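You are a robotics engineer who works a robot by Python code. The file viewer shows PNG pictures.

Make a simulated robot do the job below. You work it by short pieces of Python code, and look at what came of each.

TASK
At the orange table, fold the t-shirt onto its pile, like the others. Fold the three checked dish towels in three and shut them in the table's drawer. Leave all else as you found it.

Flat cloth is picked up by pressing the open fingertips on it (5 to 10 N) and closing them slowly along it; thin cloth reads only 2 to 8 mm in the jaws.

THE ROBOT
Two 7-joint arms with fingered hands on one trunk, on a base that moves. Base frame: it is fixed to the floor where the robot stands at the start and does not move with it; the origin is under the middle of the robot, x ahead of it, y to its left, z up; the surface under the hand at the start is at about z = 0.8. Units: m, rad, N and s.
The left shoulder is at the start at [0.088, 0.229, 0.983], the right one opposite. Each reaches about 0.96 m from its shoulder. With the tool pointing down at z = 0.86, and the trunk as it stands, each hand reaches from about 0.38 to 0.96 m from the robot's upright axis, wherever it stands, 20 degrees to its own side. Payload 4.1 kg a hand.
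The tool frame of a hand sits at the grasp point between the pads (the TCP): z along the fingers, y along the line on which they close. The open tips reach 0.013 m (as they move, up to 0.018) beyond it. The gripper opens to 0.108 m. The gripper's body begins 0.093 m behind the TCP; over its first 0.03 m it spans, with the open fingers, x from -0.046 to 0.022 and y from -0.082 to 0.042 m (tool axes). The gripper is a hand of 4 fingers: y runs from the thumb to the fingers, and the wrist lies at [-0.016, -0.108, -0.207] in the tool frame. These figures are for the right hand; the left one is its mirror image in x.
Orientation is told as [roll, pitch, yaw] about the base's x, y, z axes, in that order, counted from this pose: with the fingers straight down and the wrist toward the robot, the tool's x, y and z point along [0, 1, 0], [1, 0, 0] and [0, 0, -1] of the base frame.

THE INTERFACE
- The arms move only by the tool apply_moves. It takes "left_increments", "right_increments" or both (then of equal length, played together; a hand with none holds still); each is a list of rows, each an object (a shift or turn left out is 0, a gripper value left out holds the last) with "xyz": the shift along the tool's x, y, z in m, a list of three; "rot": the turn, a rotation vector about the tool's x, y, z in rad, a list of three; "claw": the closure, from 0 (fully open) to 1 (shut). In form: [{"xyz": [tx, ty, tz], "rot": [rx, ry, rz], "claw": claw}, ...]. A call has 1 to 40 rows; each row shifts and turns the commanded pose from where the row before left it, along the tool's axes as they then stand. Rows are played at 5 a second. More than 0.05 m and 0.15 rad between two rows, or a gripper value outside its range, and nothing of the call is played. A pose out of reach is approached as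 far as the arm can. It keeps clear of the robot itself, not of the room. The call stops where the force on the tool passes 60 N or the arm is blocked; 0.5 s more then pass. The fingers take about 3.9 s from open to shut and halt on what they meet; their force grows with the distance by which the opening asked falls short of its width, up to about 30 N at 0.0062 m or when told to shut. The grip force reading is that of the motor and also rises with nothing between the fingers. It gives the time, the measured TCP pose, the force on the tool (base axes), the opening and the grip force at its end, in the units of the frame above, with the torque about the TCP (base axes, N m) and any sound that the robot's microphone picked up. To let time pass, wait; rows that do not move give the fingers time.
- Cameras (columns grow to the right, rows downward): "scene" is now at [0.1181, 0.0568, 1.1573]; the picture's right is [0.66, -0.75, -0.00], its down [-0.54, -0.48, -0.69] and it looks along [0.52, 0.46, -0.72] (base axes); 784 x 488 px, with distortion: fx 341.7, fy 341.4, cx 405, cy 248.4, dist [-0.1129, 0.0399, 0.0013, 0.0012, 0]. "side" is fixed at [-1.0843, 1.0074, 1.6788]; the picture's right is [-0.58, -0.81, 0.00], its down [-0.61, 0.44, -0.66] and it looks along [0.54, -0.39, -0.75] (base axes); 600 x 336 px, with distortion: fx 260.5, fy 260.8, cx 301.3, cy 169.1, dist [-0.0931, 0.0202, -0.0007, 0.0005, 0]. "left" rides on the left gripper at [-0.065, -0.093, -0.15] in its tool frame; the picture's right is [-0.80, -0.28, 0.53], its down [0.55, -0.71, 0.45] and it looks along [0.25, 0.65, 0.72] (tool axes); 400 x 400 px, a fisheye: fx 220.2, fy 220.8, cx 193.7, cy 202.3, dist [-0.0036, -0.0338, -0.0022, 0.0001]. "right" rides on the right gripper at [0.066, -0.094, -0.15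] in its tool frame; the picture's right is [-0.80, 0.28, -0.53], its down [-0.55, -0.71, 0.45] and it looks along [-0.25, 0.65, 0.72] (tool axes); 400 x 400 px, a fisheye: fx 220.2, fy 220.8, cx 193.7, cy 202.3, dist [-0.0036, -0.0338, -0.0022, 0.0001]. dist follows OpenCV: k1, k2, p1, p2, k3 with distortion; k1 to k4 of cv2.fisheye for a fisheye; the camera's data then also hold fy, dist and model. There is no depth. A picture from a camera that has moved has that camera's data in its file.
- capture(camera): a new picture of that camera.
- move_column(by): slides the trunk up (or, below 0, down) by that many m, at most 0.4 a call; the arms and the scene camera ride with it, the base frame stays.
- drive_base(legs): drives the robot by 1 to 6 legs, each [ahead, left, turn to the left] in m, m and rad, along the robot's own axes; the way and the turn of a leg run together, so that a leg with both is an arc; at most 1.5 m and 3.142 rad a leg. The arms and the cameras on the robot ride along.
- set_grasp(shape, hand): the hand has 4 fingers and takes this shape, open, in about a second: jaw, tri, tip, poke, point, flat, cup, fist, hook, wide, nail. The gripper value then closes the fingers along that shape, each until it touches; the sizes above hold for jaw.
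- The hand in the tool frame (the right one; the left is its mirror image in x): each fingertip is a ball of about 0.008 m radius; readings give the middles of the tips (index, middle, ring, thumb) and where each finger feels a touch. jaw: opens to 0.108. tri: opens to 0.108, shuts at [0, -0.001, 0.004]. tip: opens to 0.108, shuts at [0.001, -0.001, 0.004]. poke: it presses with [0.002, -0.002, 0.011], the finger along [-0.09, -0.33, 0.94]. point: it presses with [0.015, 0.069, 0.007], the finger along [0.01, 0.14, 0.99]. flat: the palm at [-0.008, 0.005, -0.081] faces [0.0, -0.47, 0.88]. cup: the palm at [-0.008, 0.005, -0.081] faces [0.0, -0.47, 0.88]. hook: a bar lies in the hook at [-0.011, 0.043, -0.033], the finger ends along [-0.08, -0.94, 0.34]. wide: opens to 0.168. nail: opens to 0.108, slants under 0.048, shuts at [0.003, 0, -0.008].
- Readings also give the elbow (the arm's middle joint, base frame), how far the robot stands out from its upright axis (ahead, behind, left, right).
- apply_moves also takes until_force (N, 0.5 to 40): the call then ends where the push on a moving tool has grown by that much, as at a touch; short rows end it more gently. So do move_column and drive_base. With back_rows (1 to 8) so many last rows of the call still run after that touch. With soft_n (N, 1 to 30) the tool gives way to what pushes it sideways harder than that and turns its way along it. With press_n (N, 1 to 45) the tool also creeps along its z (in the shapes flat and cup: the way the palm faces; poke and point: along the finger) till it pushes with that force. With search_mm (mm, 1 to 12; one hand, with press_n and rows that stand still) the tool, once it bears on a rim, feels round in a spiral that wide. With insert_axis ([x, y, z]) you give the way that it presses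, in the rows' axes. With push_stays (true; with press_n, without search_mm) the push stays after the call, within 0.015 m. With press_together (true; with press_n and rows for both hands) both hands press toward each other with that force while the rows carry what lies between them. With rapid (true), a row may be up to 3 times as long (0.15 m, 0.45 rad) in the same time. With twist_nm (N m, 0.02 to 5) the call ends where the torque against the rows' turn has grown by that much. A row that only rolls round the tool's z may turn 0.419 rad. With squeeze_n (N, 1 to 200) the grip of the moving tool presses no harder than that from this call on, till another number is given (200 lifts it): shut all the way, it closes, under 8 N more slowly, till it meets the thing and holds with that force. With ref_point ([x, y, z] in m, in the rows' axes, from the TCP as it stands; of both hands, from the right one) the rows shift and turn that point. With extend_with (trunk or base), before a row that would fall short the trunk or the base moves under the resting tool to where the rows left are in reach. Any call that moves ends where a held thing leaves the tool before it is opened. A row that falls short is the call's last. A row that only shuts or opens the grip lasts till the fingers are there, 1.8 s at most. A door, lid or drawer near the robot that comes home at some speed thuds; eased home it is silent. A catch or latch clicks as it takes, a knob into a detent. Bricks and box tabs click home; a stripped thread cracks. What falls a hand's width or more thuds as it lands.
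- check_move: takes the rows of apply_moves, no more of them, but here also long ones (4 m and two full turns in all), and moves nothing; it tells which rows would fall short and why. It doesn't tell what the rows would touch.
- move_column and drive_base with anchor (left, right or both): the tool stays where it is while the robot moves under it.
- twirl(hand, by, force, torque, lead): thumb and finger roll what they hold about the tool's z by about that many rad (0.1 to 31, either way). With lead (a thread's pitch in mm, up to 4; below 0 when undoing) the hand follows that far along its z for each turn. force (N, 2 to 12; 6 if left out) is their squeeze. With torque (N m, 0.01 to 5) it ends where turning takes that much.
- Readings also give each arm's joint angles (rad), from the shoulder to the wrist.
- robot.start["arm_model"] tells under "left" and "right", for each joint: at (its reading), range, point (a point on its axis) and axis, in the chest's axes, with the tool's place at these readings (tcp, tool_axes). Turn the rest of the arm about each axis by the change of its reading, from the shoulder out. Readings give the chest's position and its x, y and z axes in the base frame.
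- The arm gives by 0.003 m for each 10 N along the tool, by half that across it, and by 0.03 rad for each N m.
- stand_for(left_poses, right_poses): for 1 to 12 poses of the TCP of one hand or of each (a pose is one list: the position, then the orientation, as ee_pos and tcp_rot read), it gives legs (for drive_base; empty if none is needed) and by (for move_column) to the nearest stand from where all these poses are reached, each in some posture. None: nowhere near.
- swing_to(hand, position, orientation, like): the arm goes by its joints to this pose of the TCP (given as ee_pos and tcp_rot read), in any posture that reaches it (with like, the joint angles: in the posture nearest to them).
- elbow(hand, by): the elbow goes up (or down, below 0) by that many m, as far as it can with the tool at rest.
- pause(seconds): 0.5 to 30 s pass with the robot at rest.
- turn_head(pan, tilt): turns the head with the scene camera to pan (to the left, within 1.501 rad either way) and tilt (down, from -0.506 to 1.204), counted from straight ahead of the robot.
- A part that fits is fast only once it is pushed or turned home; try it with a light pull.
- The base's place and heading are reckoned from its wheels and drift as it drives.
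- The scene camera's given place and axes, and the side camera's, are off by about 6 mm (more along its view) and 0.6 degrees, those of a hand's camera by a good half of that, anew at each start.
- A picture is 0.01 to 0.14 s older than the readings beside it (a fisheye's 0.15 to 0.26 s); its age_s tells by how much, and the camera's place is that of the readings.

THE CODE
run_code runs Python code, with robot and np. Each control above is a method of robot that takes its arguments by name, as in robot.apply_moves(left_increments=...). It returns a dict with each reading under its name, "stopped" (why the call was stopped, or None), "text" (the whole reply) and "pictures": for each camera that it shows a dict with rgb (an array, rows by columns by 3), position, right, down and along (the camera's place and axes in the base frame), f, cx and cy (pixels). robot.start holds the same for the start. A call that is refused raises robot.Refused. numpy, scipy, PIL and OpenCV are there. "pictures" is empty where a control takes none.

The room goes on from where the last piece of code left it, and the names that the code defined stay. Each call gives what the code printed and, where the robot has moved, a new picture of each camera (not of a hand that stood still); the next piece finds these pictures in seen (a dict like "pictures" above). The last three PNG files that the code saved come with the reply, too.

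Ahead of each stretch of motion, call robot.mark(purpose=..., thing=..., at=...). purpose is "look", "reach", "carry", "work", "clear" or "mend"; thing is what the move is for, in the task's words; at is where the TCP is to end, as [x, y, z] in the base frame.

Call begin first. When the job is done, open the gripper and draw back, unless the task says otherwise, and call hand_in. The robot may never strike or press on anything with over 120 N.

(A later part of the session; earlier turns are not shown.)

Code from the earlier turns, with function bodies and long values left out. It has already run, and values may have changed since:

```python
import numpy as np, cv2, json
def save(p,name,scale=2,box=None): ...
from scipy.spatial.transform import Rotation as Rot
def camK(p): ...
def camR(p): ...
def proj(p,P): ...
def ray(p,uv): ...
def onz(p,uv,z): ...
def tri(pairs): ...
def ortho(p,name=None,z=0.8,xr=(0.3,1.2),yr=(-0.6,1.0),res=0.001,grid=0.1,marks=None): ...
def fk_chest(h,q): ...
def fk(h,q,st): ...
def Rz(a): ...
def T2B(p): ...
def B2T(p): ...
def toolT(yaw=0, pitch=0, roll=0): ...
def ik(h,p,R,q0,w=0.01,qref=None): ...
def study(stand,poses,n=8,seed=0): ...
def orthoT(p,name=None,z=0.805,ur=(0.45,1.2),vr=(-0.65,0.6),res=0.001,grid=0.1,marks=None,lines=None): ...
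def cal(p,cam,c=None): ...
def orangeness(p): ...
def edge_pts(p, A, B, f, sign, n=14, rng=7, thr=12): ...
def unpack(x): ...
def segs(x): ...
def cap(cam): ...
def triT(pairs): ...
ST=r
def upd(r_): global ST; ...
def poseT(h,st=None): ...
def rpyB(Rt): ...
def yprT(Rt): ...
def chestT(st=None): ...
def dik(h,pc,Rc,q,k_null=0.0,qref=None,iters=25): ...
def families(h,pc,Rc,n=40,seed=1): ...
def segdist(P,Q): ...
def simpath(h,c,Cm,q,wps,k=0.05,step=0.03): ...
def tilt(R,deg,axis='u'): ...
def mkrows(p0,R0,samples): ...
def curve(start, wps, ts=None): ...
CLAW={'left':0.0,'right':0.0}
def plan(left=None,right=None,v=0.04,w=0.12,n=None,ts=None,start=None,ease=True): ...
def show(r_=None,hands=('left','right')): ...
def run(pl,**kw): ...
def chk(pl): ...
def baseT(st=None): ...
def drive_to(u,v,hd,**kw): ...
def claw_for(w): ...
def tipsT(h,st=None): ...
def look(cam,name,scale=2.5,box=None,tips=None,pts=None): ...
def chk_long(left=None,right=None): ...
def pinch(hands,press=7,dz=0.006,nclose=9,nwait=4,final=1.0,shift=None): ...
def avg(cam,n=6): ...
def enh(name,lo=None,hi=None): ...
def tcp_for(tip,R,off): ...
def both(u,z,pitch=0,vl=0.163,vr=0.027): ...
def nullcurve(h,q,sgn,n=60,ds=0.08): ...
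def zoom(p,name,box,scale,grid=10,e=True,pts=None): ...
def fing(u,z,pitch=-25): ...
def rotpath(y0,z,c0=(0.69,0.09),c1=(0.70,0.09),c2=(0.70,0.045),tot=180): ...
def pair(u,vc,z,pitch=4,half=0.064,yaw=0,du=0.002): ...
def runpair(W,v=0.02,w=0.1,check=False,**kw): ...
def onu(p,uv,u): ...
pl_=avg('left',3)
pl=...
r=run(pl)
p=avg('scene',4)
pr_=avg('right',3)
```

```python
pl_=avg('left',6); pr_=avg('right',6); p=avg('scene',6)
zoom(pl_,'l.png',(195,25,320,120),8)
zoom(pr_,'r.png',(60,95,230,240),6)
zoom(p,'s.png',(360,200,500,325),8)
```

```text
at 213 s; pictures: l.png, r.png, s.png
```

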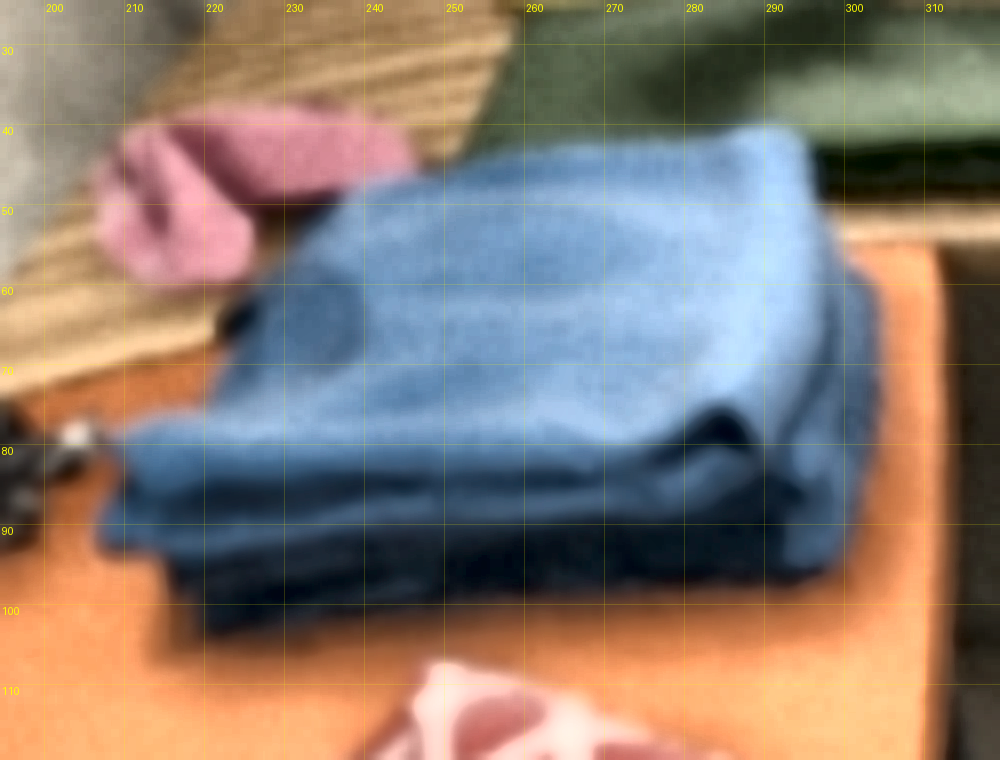

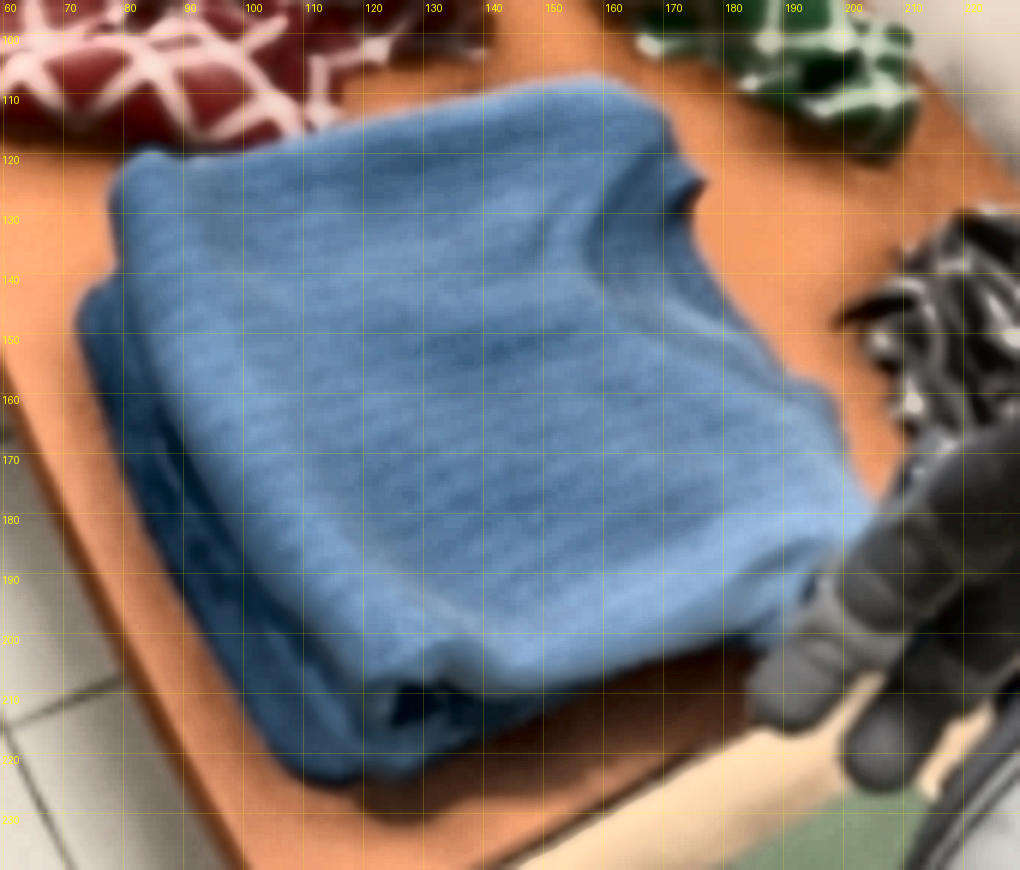

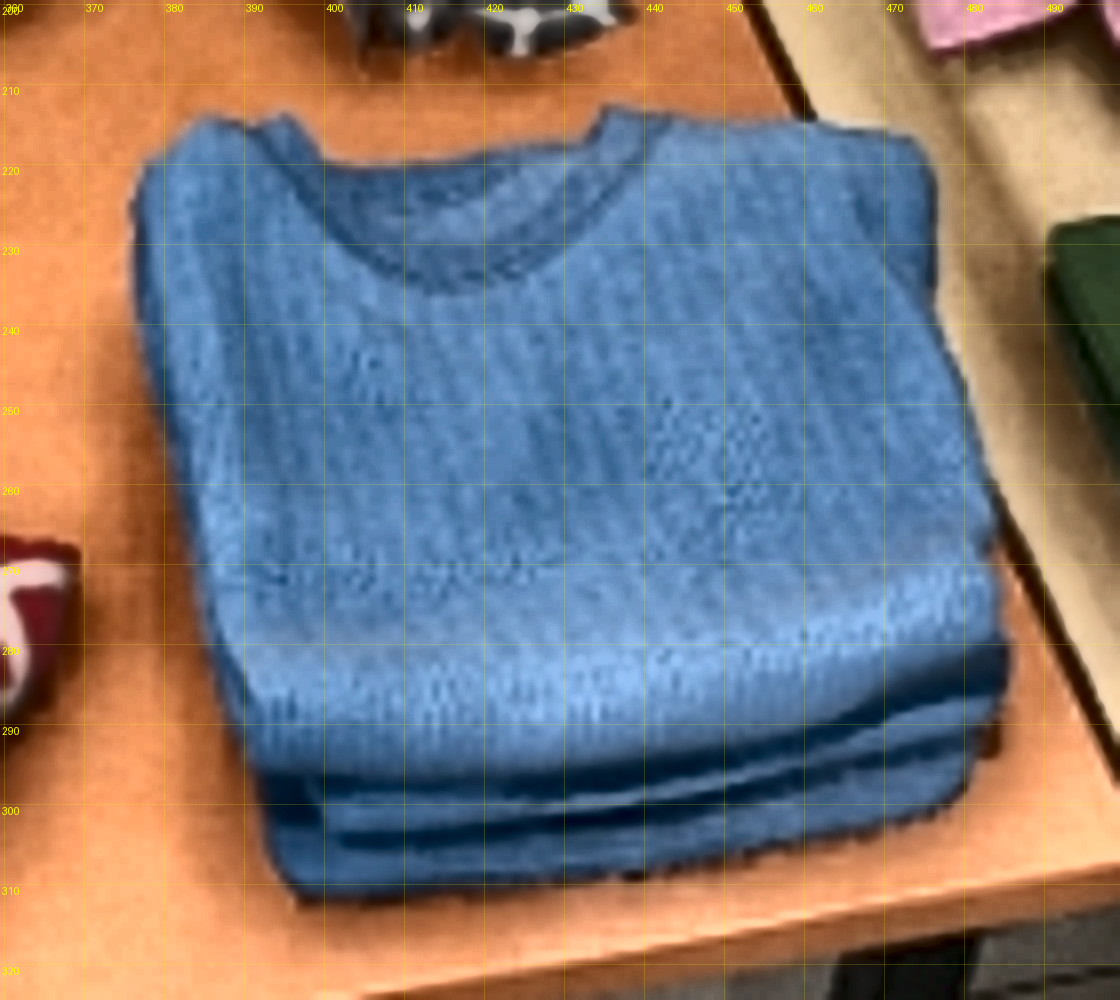

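```python
pl_=avg('left',10); pr_=avg('right',10); p=avg('scene',10)
zoom(pl_,'l.png',(175,100,310,200),8)
zoom(pr_,'r.png',(40,65,150,125),9)
zoom(p,'s.png',(262,220,382,340),8)
```

```text
at 213 s; pictures: l.png, r.png, s.png
```

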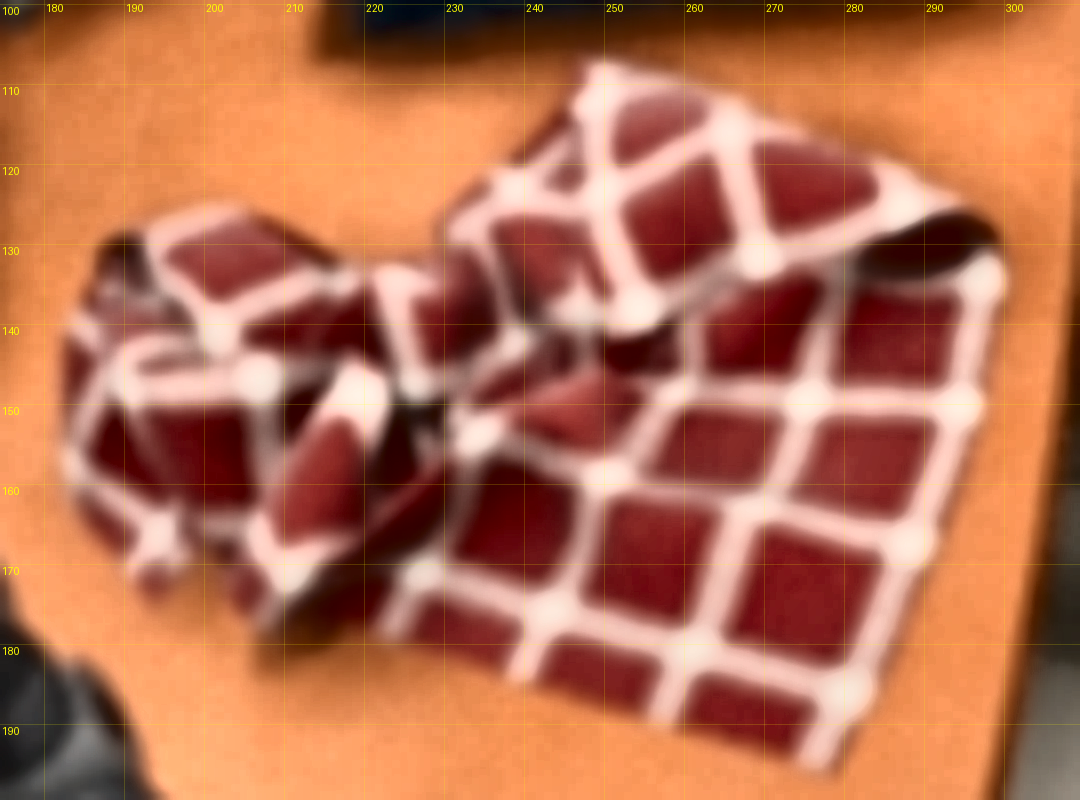

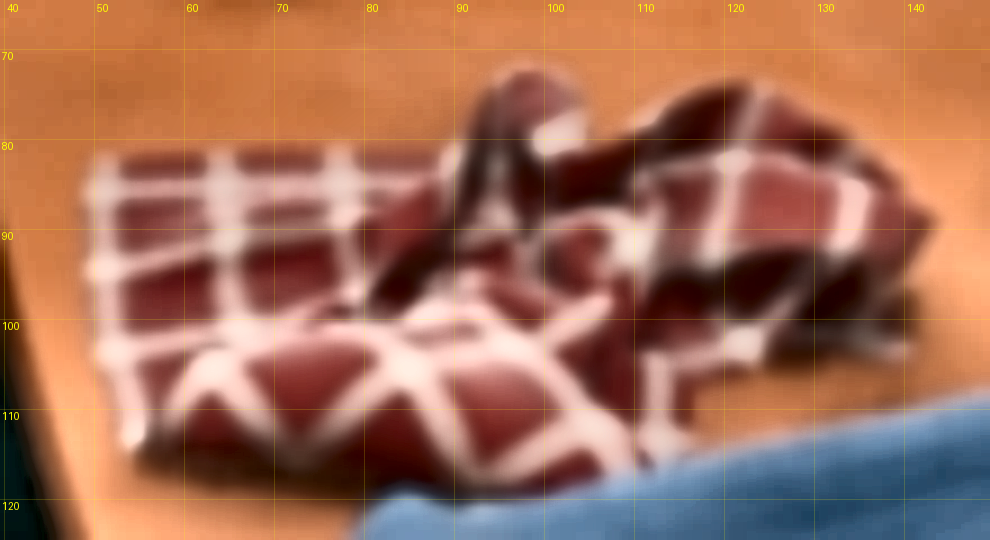

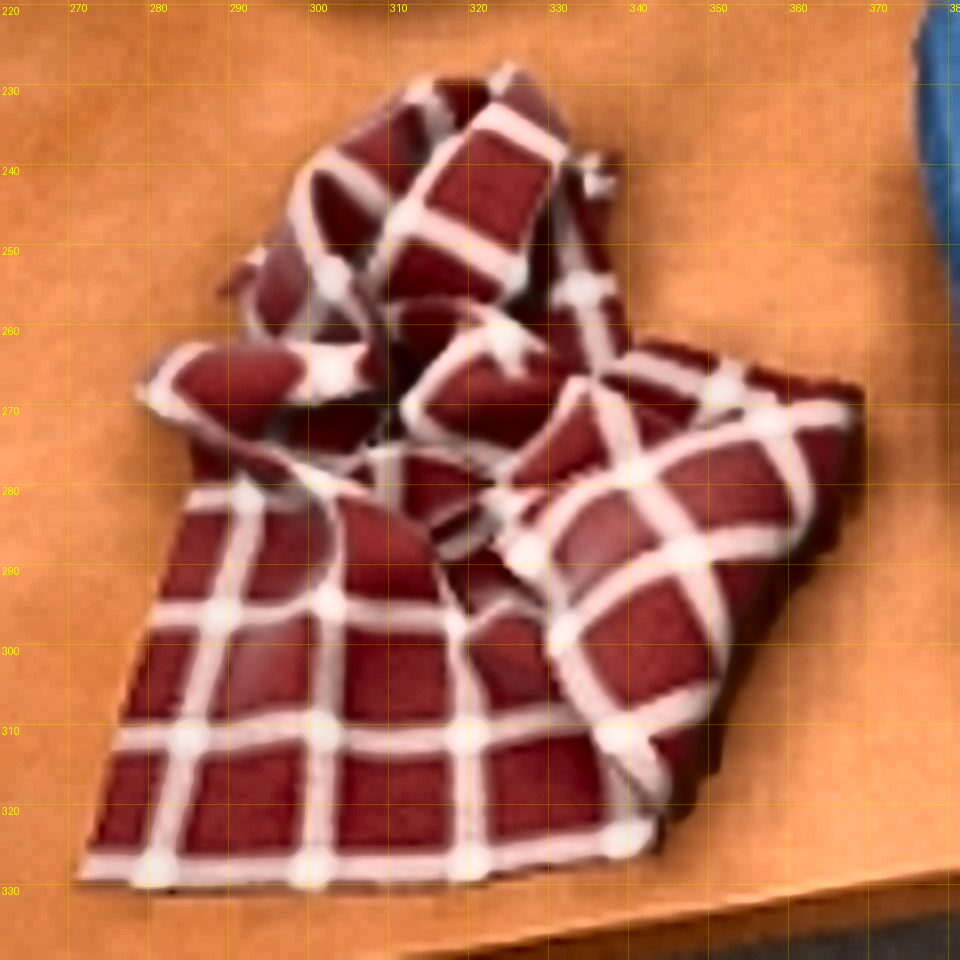

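```python
zoom(p,'s.png',(0,345,260,425),5)
zoom(pl_,'l.png',(215,250,305,400),7)
zoom(pr_,'r.png',(10,30,60,105),12)
```

```text
at 213 s; pictures: s.png, l.png, r.png
```

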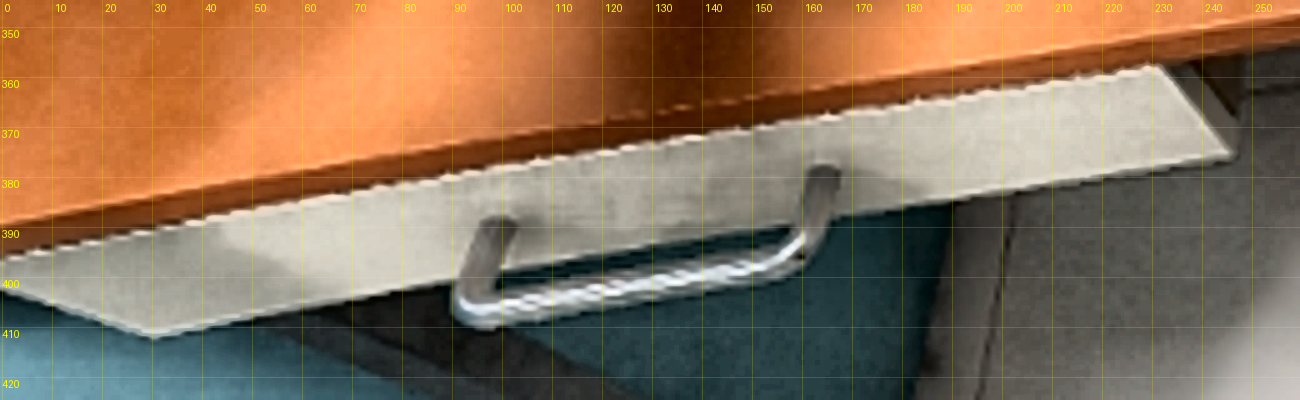

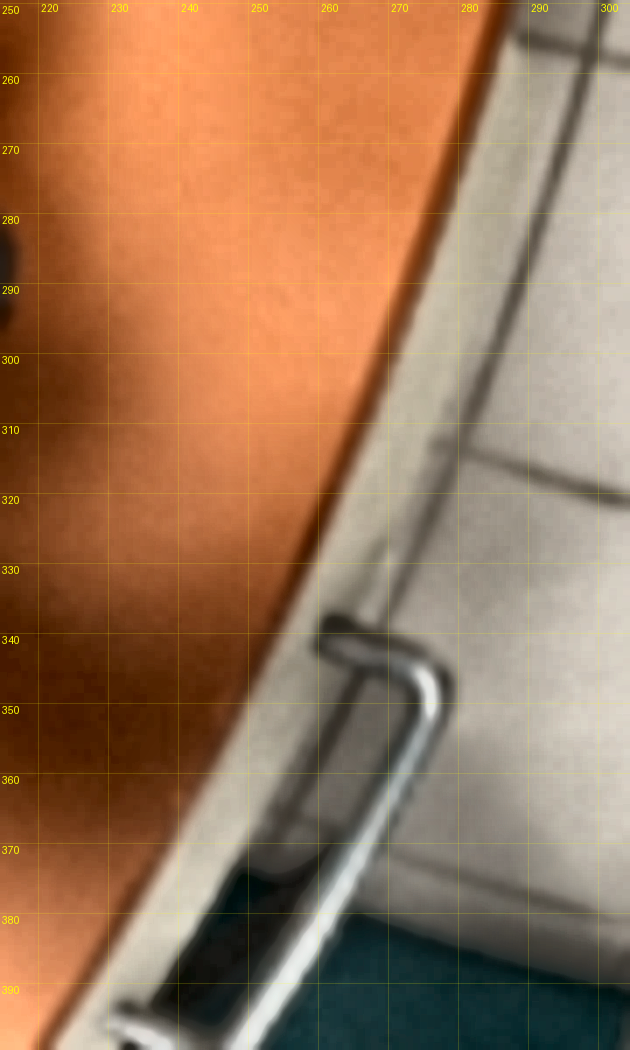

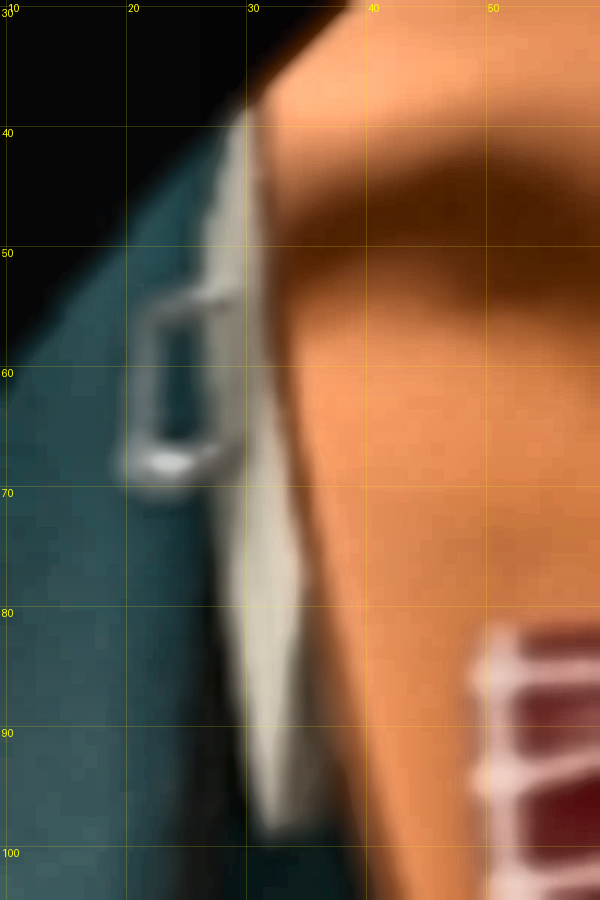

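```python
print('right post base',triT([(p,(164.5,379.5)),(pl_,(261.5,340)),(pr_,(29,66.5))]))
print('left post base',triT([(p,(99.5,390)),(pl_,(231.5,395.5)),(pr_,(28.5,54))]))
print('right bend',triT([(p,(158,396)),(pl_,(276.5,347.5)),(pr_,(21,68))]))
print('left bend',triT([(p,(93,406.5)),(pr_,(22,55.8))]))
print('front lower right',triT([(p,(246,376)),(pr_,(32,98.5))]))
print('front upper right',triT([(p,(231,357.5)),(pr_,(34.8,77))]))
print(baseT(),chestT())
print({k:ST[k] for k in ST if 'stands out' in k or 'reach' in k or 'chest' in k})
for j in robot.start['arm_model']['left']['joints'] if 'joints' in robot.start['arm_model']['left'] else []: print(j.get('range'))
print(robot.start['arm_model']['left'] if 'joints' not in robot.start['arm_model']['left'] else '')
```

```text
right post base (array([0.5266, 0.1636, 0.7382]), array([0.0012, 0.0018, 0.0015]))
left post base (array([0.529 , 0.2973, 0.7326]), array([0.0014, 0.001 , 0.0004]))
right bend (array([0.4938, 0.1677, 0.7379]), array([0.0014, 0.0031, 0.0026]))
left bend (array([0.4966, 0.2946, 0.7328]), array([0.0008, 0.0008]))
front lower right (array([0.5298, 0.011 , 0.6933]), array([0.0003, 0.0003]))
front upper right (array([0.5298, 0.0112, 0.7784]), array([0.0005, 0.0005]))
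(array([ 0.0362, -0.2498]), np.float64(0.25955073587236865)) (array([ 0.041 , -0.2512,  1.1908]), array([[ 1.    , -0.0064,  0.0029],
       [ 0.0064,  1.    , -0.0002],
       [-0.0028,  0.0002,  1.    ]]))
{'stands out': [0.6, 0.29, 0.66, 0.68], 'chest position': [0.1083, -0.2305, 1.1938], 'chest axes': [[0.956, 0.2935, -0.0028], [-0.2935, 0.956, 0.0002], [0.0028, 0.0006, 1.0]]}
{'at': [2.17381, 0.34296, 1.58162, 2.23577, -1.66819, -1.78722, -2.11045], 'range': [[-1.15192, 2.96706], [-0.40143, 2.56563], [-2.56563, 2.56563], [0.03491, 2.51327], [-2.86234, 2.86234], [-2.00713, 2.00713], [-3.00197, 3.00197]], 'point': [[0.0661, 0.1649, 0.0007], [0.0839, 0.2284, 0.0334], [0.1782, 0.2139, 0.0974], [0.3972, 0.2103, 0.255], [0.3609, 0.3143, 0.2597], [0.1976, 0.4686, 0.1951], [0.2311, 0.4686, 0.1515]], 'axis': [[0.0012, -0.9551, -0.2963], [-0.5703, -0.244, 0.7844], [-0.8206, 0.1268, -0.5572], [-0.5706, -0.2336, 0.7873], [0.5303, -0.8369, 0.136], [0.6796, 0.5154, 0.5221], [-0.6091, -0.0004, 0.7931]], 'slides': [False, False, False, False, False, False, False], 'tcp': [0.3077, 0.4524, -0.0109], 'tool_axes': [[-0.0016, 1.0, -0.0008], [1.0, 0.0016, 0.0091], [0.0091, -0.0008, -1.0]]}
at 213 s; pictures: none, as the robot has not moved
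```

```python
for pit in (45,55,65):
    R=toolT(0,pit)
    pl=plan(left=[([0.44,0.17,0.87],toolT(-15,pit*0.6),claw_for(0.05)),([0.455,0.22,0.765],R,claw_for(0.04)),([0.50,0.22,0.732],R,claw_for(0.04)),([0.20,0.22,0.732],R,claw_for(0.04))],v=0.045,w=0.14)
    chk(pl)
```

```text
22 rows: every row is in reach
25 rows: every row is in reach
26 rows: every row is in reach
at 213 s; pictures: scene, side
```

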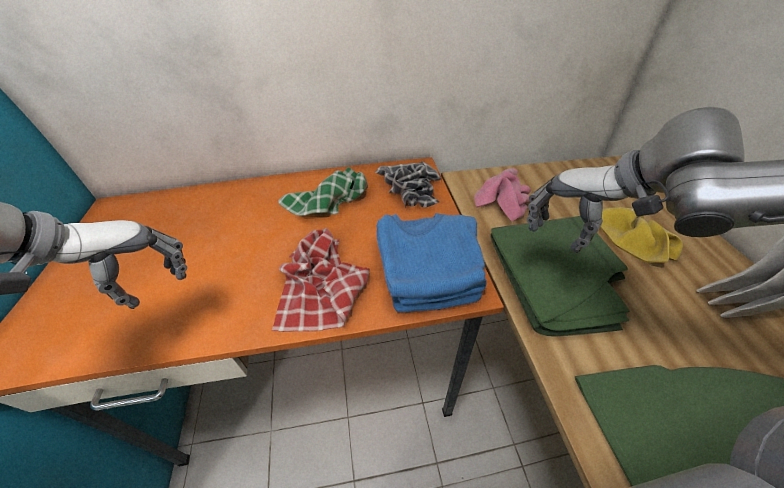

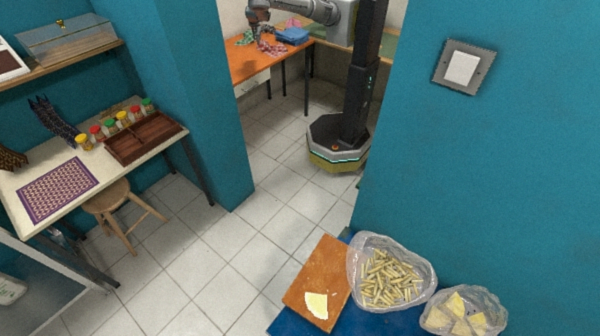

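```python
def simq(h,wps,q0=None,chest=None,step=0.02,verbose=True,start=None):
    cp,cR=chest or chestT(); q=np.array(q0 if q0 is not None else ST[h+'_joint angles'],float)
    p0,R0=start or poseT(h); out=[]
    for w_ in wps:
        p1=np.array(w_[0],float); R1=w_[1]; rv=Rot.from_matrix(R1@R0.T).as_rotvec()
        n=max(2,int(max(np.linalg.norm(p1-p0)/step,np.linalg.norm(rv)/0.06))); em=0; ev=-9
        for i in range(1,n+1):
            pp=p0+(p1-p0)*i/n; RR=Rot.from_rotvec(rv*i/n).as_matrix()@R0
            q,e=dik(h,cR.T@(pp-cp),cR.T@RR,q,k_null=0.01); em=max(em,e)
            el=cp+cR@fk_chest(h,q)[2][3]
            if el[0]>0.25: ev=max(ev,el[1])
        if verbose: print(h,np.round(p1,3),'err %.3f'%em,'q',np.round(q,2),'elb',np.round(el,2),'max elb v(u>.25) %.2f'%ev)
        p0,R0=p1,R1; out.append((q.copy(),em,el))
    return out
for pit in (45,55,65):
    R=toolT(0,pit)
    simq('left',[([0.44,0.17,0.87],toolT(-15,pit*0.6)),([0.455,0.22,0.765],R),([0.50,0.22,0.732],R),([0.20,0.22,0.732],R)])
```

```text
left [0.44 0.17 0.87] err 0.000 q [ 0.16  1.87 -1.22  2.13 -1.43 -0.63  2.85] elb [0.12 0.36 1.28] max elb v(u>.25) -9.00
left [0.455 0.22  0.765] err 0.000 q [ 0.01  1.45 -1.24  1.76 -1.45 -1.1   2.8 ] elb [0.12 0.36 1.12] max elb v(u>.25) -9.00
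left [0.5   0.22  0.732] err 0.000 q [ 0.09  1.34 -1.22  1.61 -1.46 -1.01  2.83] elb [0.13 0.35 1.08] max elb v(u>.25) -9.00
left [0.2   0.22  0.732] err 0.000 q [-0.41  1.39 -1.34  1.67 -1.74 -1.55  2.88] elb [0.02 0.35 1.11] max elb v(u>.25) -9.00
left [0.44 0.17 0.87] err 0.000 q [-0.63  1.71 -0.34  2.07 -1.55 -0.58  2.88] elb [0.07 0.37 1.23] max elb v(u>.25) -9.00
left [0.455 0.22  0.765] err 0.000 q [-0.38  1.2  -0.61  1.64 -1.83 -0.94  2.9 ] elb [0.03 0.33 1.04] max elb v(u>.25) -9.00
left [0.5   0.22  0.732] err 0.000 q [-0.18  1.14 -0.76  1.49 -1.8  -0.95  2.93] elb [0.07 0.33 1.01] max elb v(u>.25) -9.00
left [0.2   0.22  0.732] err 0.000 q [-0.43  1.29 -1.28  1.53 -1.82 -1.69  2.92] elb [0.   0.34 1.08] max elb v(u>.25) -9.00
left [0.44 0.17 0.87] err 0.000 q [-0.68  0.79  0.18  2.06 -1.05  0.24  1.81] elb [-0.09  0.25  0.98] max elb v(u>.25) -9.00
left [0.455 0.22  0.765] err 0.000 q [-0.39  0.05  0.46  1.58 -0.69  0.78  0.89] elb [-0.02  0.01  0.83] max elb v(u>.25) -9.00
left [0.5   0.22  0.732] err 0.000 q [-0.27  0.06  0.45  1.42 -0.66  0.79  0.8 ] elb [0.03 0.02 0.82] max elb v(u>.25) -9.00
left [0.2   0.22  0.732] err 0.000 q [-0.8   0.04  0.46  1.49 -0.42  1.22  0.72] elb [-0.16 -0.01  0.91] max elb v(u>.25) -9.00
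at 213 s; pictures: none, as the robot has not moved
```

```python
RH=toolT(0,55)
robot.mark(purpose='reach',thing="table's drawer",at=list(T2B([0.50,0.22,0.732])))
pl=plan(left=[([0.45,0.16,0.88],toolT(-22,35),claw_for(0.05)),([0.452,0.22,0.768],RH,claw_for(0.04))],v=0.04,w=0.12)
r=run(pl); show(r,('left',))
pl_=avg('left',4); 
tp=tipsT('left'); print(np.round(tp,4))
look('left','l.png',2.5,pts=[[0.495,0.168,0.735],[0.495,0.23,0.735],[0.495,0.295,0.735],[0.529,0.165,0.735],[0.529,0.297,0.735]])
```

```text
t 218.6 stopped: None
  left [0.4536 0.221  0.7681] [-0.3 55.  -0. ] w 0.0402 gf 0.1 F [-3.7, 2.7, 0.5] elb [-0.07  0.09  0.87] q [-0.52  0.29  0.18  1.75 -0.4   0.41  0.77]
    left joints allow a turn about the tool's z of : [4.014, -0.873]
[[0.4731 0.2125 0.7888]
 [0.4731 0.2309 0.7887]
 [0.4701 0.2472 0.7914]
 [0.4387 0.2226 0.7422]]
at 219 s; pictures: scene, left, side, l.png
```

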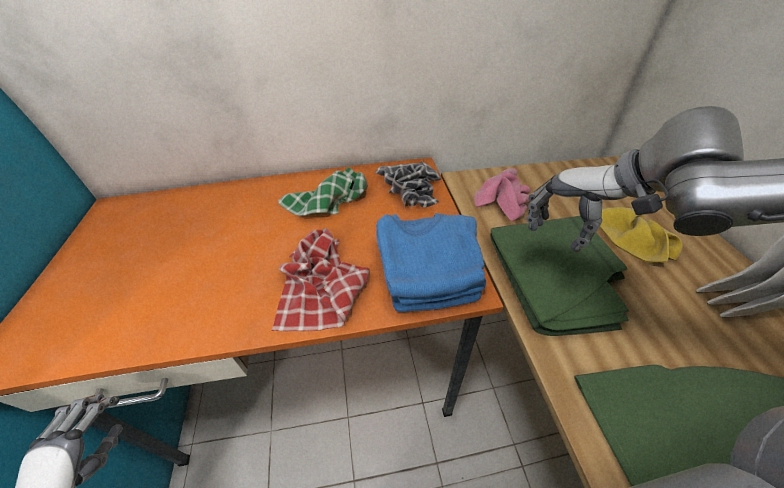

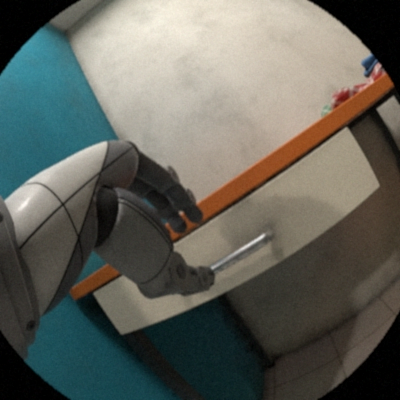

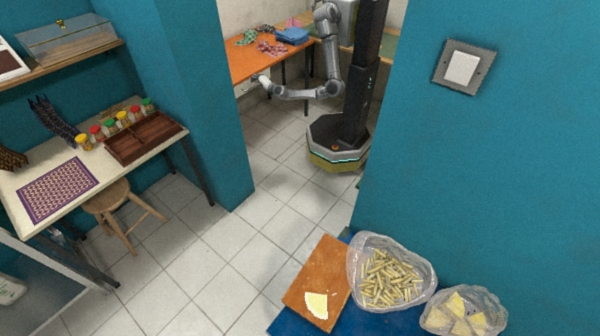

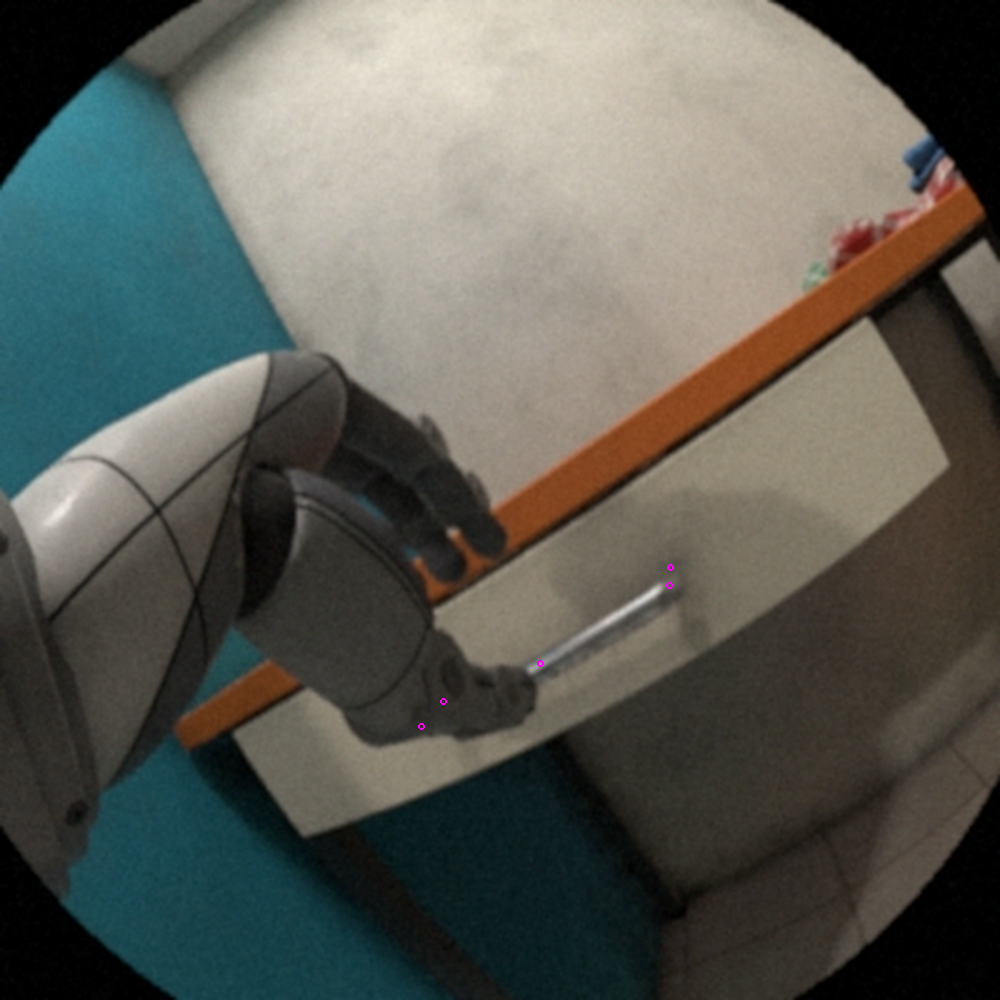

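```python
pl=plan(left=[([0.498,0.22,0.7315],RH,claw_for(0.036))],v=0.015,w=0.12)
pl['left_increments']+=[{'claw':1.0},{'xyz':[0,0,0]},{'xyz':[0,0,0]}]
r=run(pl); show(r,('left',))
print(r['left_fingertips'] if 'left_fingertips' in r else [ (k,r[k]) for k in r if 'fingertips' in k and 'left' in k])
look('left','l.png',2.5)
```

```text
t 222.4 stopped: None
  left [0.4991 0.2205 0.7245] [ 0.4 54.7 -0.2] w 0.0042 gf 30.3 F [0.9, 2.5, -10.6] elb [-0.02  0.09  0.84] q [-0.39  0.26  0.17  1.58 -0.39  0.44  0.69]
    left_mean force : [1.11, 2.99, -6.51]
    left_touch : [None, [0.0084, 0.003, -0.0054], [0.0286, 0.0052, -0.0079], [-0.002, -0.0034, -0.0055]]
    right_mean force : [1.15, 0.5, -0.92]
    left joints allow a turn about the tool's z of : [4.014, -0.873]
[[-0.0044, 0.0043, 0.0021], [0.0117, 0.0021, 0.0011], [0.0276, 0.0061, -0.0007], [-0.0016, -0.0048, 0.0008]]
at 222 s; pictures: scene, left, side, l.png
```

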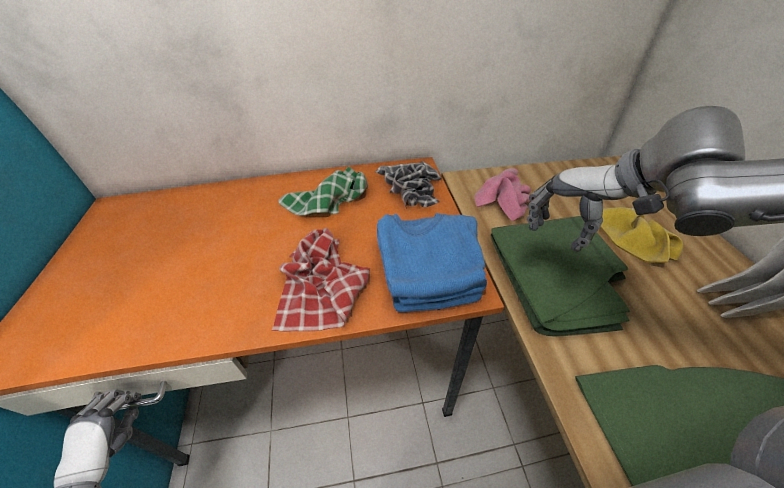

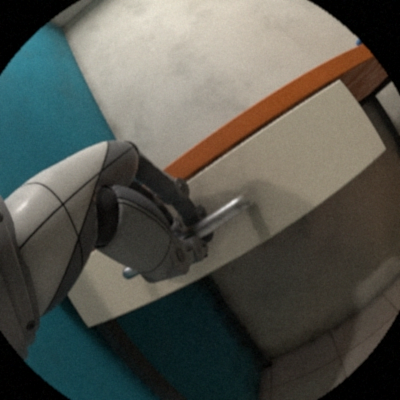

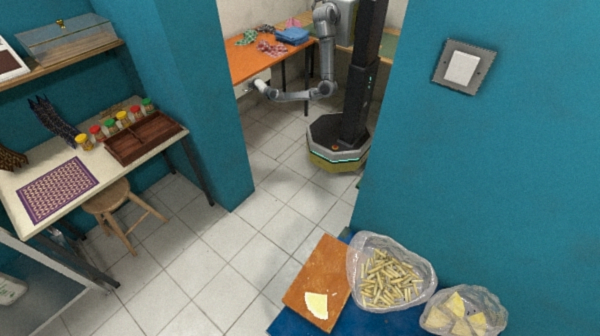

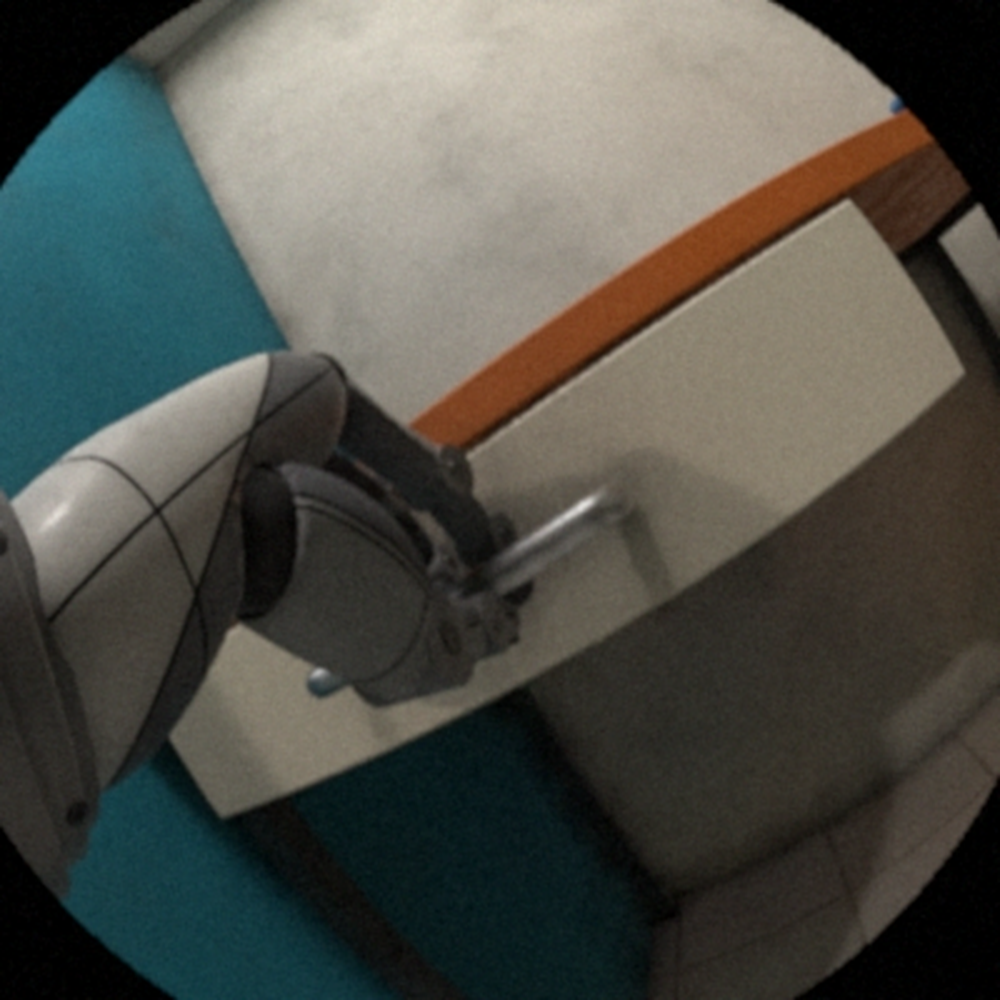

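```python
p0,R0=poseT('left')
robot.mark(purpose='work',thing="table's drawer",at=list(T2B([0.30,0.22,0.724])))
pl=plan(left=[(p0+[-0.02,0,-0.003],R0,1.0),(p0+[-0.20,0,-0.003],R0,1.0)],v=0.018)
r=run(pl,soft_n=15); show(r,('left',))
look('scene','s.png',2)
```

```text
t 225.9 stopped: None
  left [0.3004 0.2208 0.7229] [ 0.2 54.9 -0.1] w 0.0018 gf 30.0 F [0.9, 4.5, -2.7] elb [-0.16  0.04  0.91] q [-0.78  0.21  0.23  1.68 -0.32  0.75  0.64]
    left_touch : [[-0.0075, 0.0042, -0.0041], [0.0079, 0.0034, -0.0046], [0.0274, 0.0056, -0.0073], [-0.0011, -0.0021, -0.0066]]
    left joints allow a turn about the tool's z of : [3.665, -0.873]
at 226 s; pictures: scene, left, side, s.png
```

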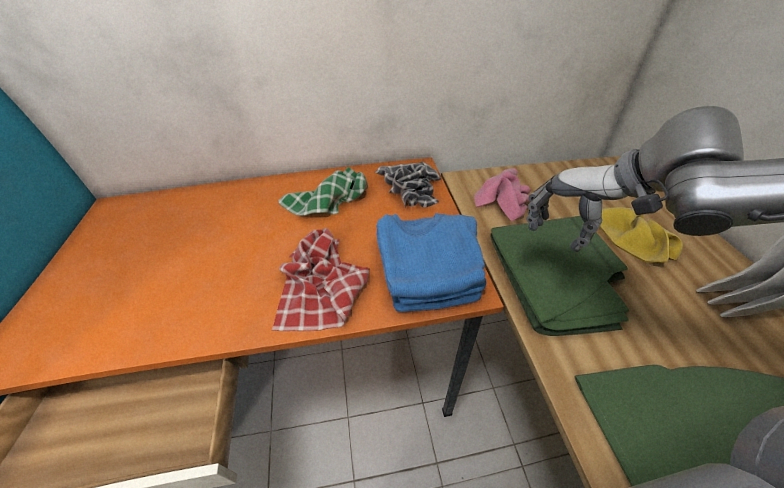

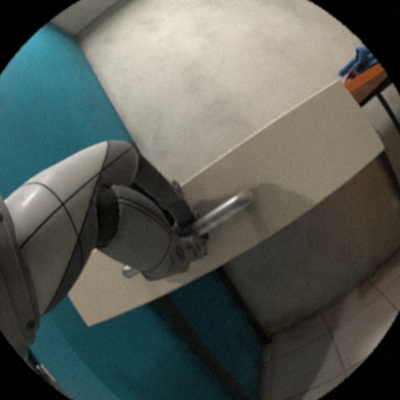

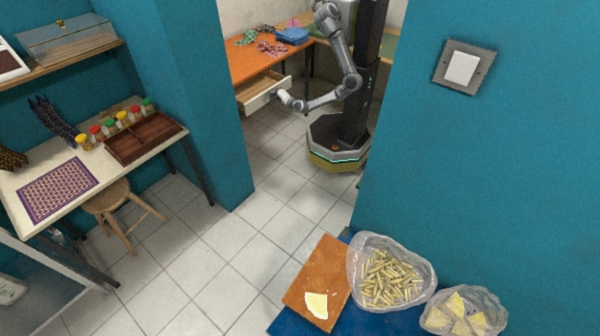

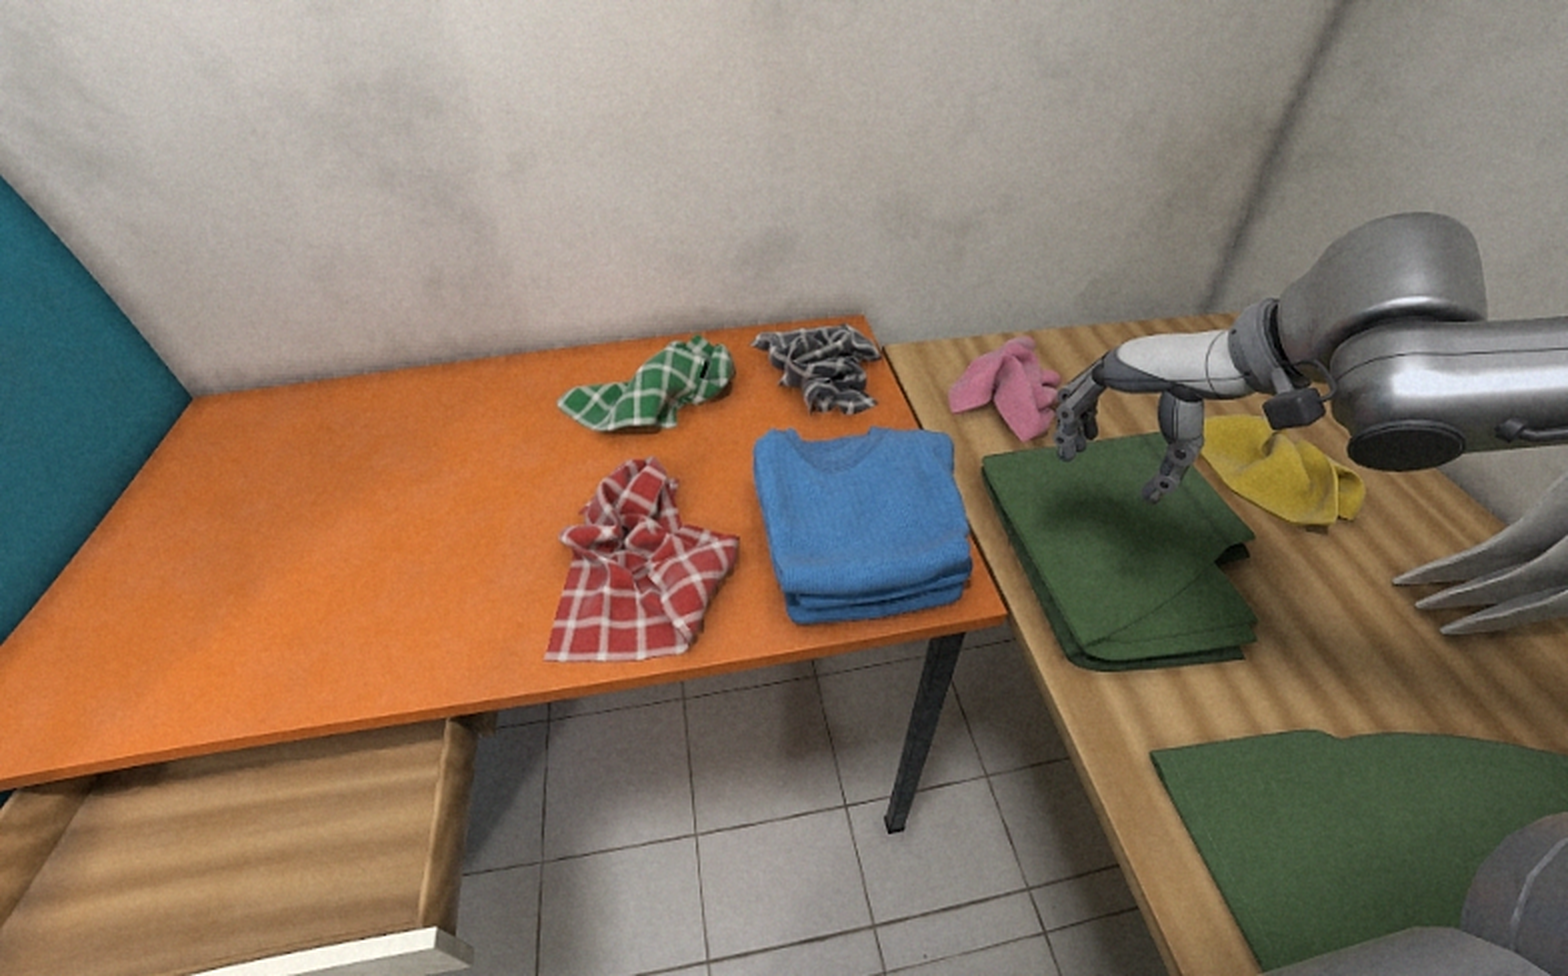

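```python
p0,R0=poseT('left')
robot.mark(purpose='work',thing="table's drawer",at=list(T2B([0.17,0.22,0.723])))
pl=plan(left=[(p0+[-0.13,0,0],R0,1.0)],v=0.01,ease=False)
chk(pl)
r=run(pl,until_force=10); show(r,('left',))
look('side','sd.png',5,box=(200,20,400,180))
```

```text
14 rows: every row is in reach
t 230.3 stopped: stopped in row 11 (left hand): the force on the tool changed by as much as was asked; the commanded pose now lies on the row's line, as far along as the tool got
  left [0.2162 0.2212 0.7207] [ 0.2 54.9 -0.2] w 0.0 gf 30.3 F [-0.1, 5.4, -2.5] elb [-0.2   0.03  0.94] q [-0.91  0.19  0.25  1.63 -0.28  0.93  0.61]
    left_touch : [[-0.0117, 0.0081, -0.0122], [0.0093, 0.0041, -0.0054], [0.0282, 0.0068, -0.0087], [-0.0028, 0.0006, -0.0056]]
    left joints allow a turn about the tool's z of : [3.665, -0.873]
    stopped in row 11 (left hand) : the force on the tool changed by as much as was asked; the commanded pose now lies on the row's line, as far along as the tool got
at 230 s; pictures: scene, left, side, sd.png
```

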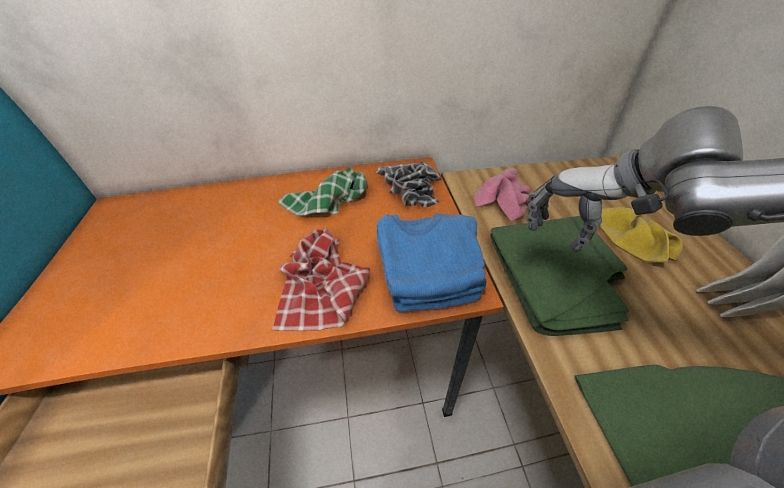

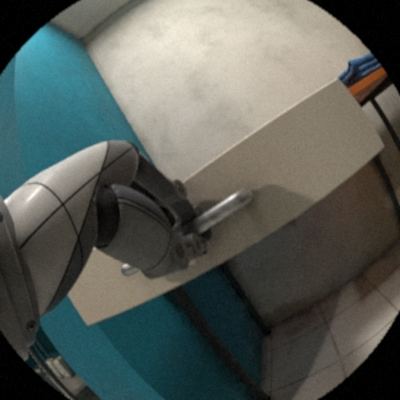

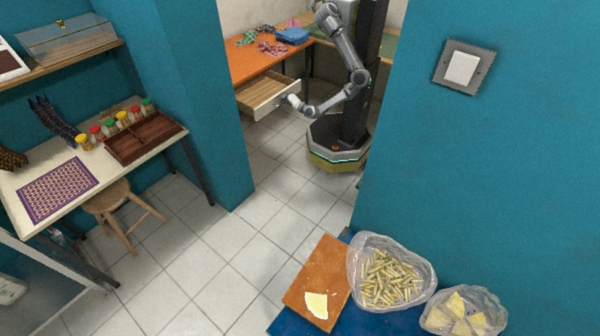

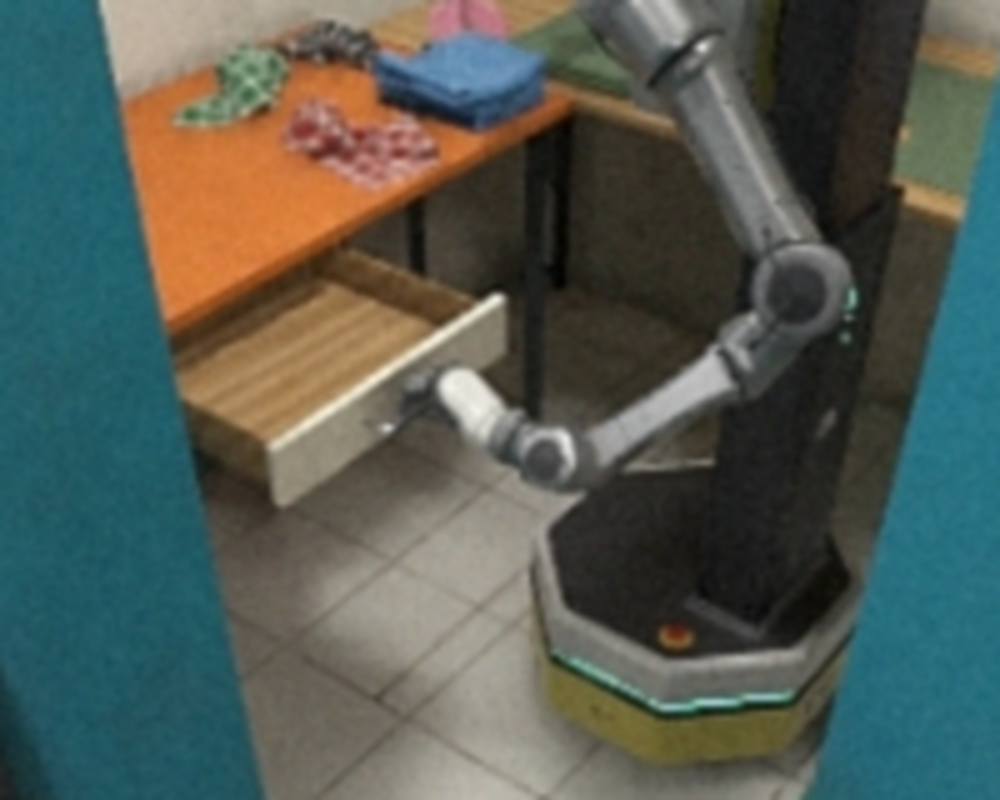

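```python
p=avg('scene',8)
orthoT(p,'o.png',0.803,(0.5,0.9),(-0.35,0.0),0.0004,grid=0.05)
orthoT(p,'o2.png',0.765,(0.2,0.65),(-0.05,0.55),0.0006,grid=0.05)
ps=avg('side',8); zoom(ps,'sd.png',(228,62,310,128),12)
```

```text
at 230 s; pictures: o.png, o2.png, sd.png
```

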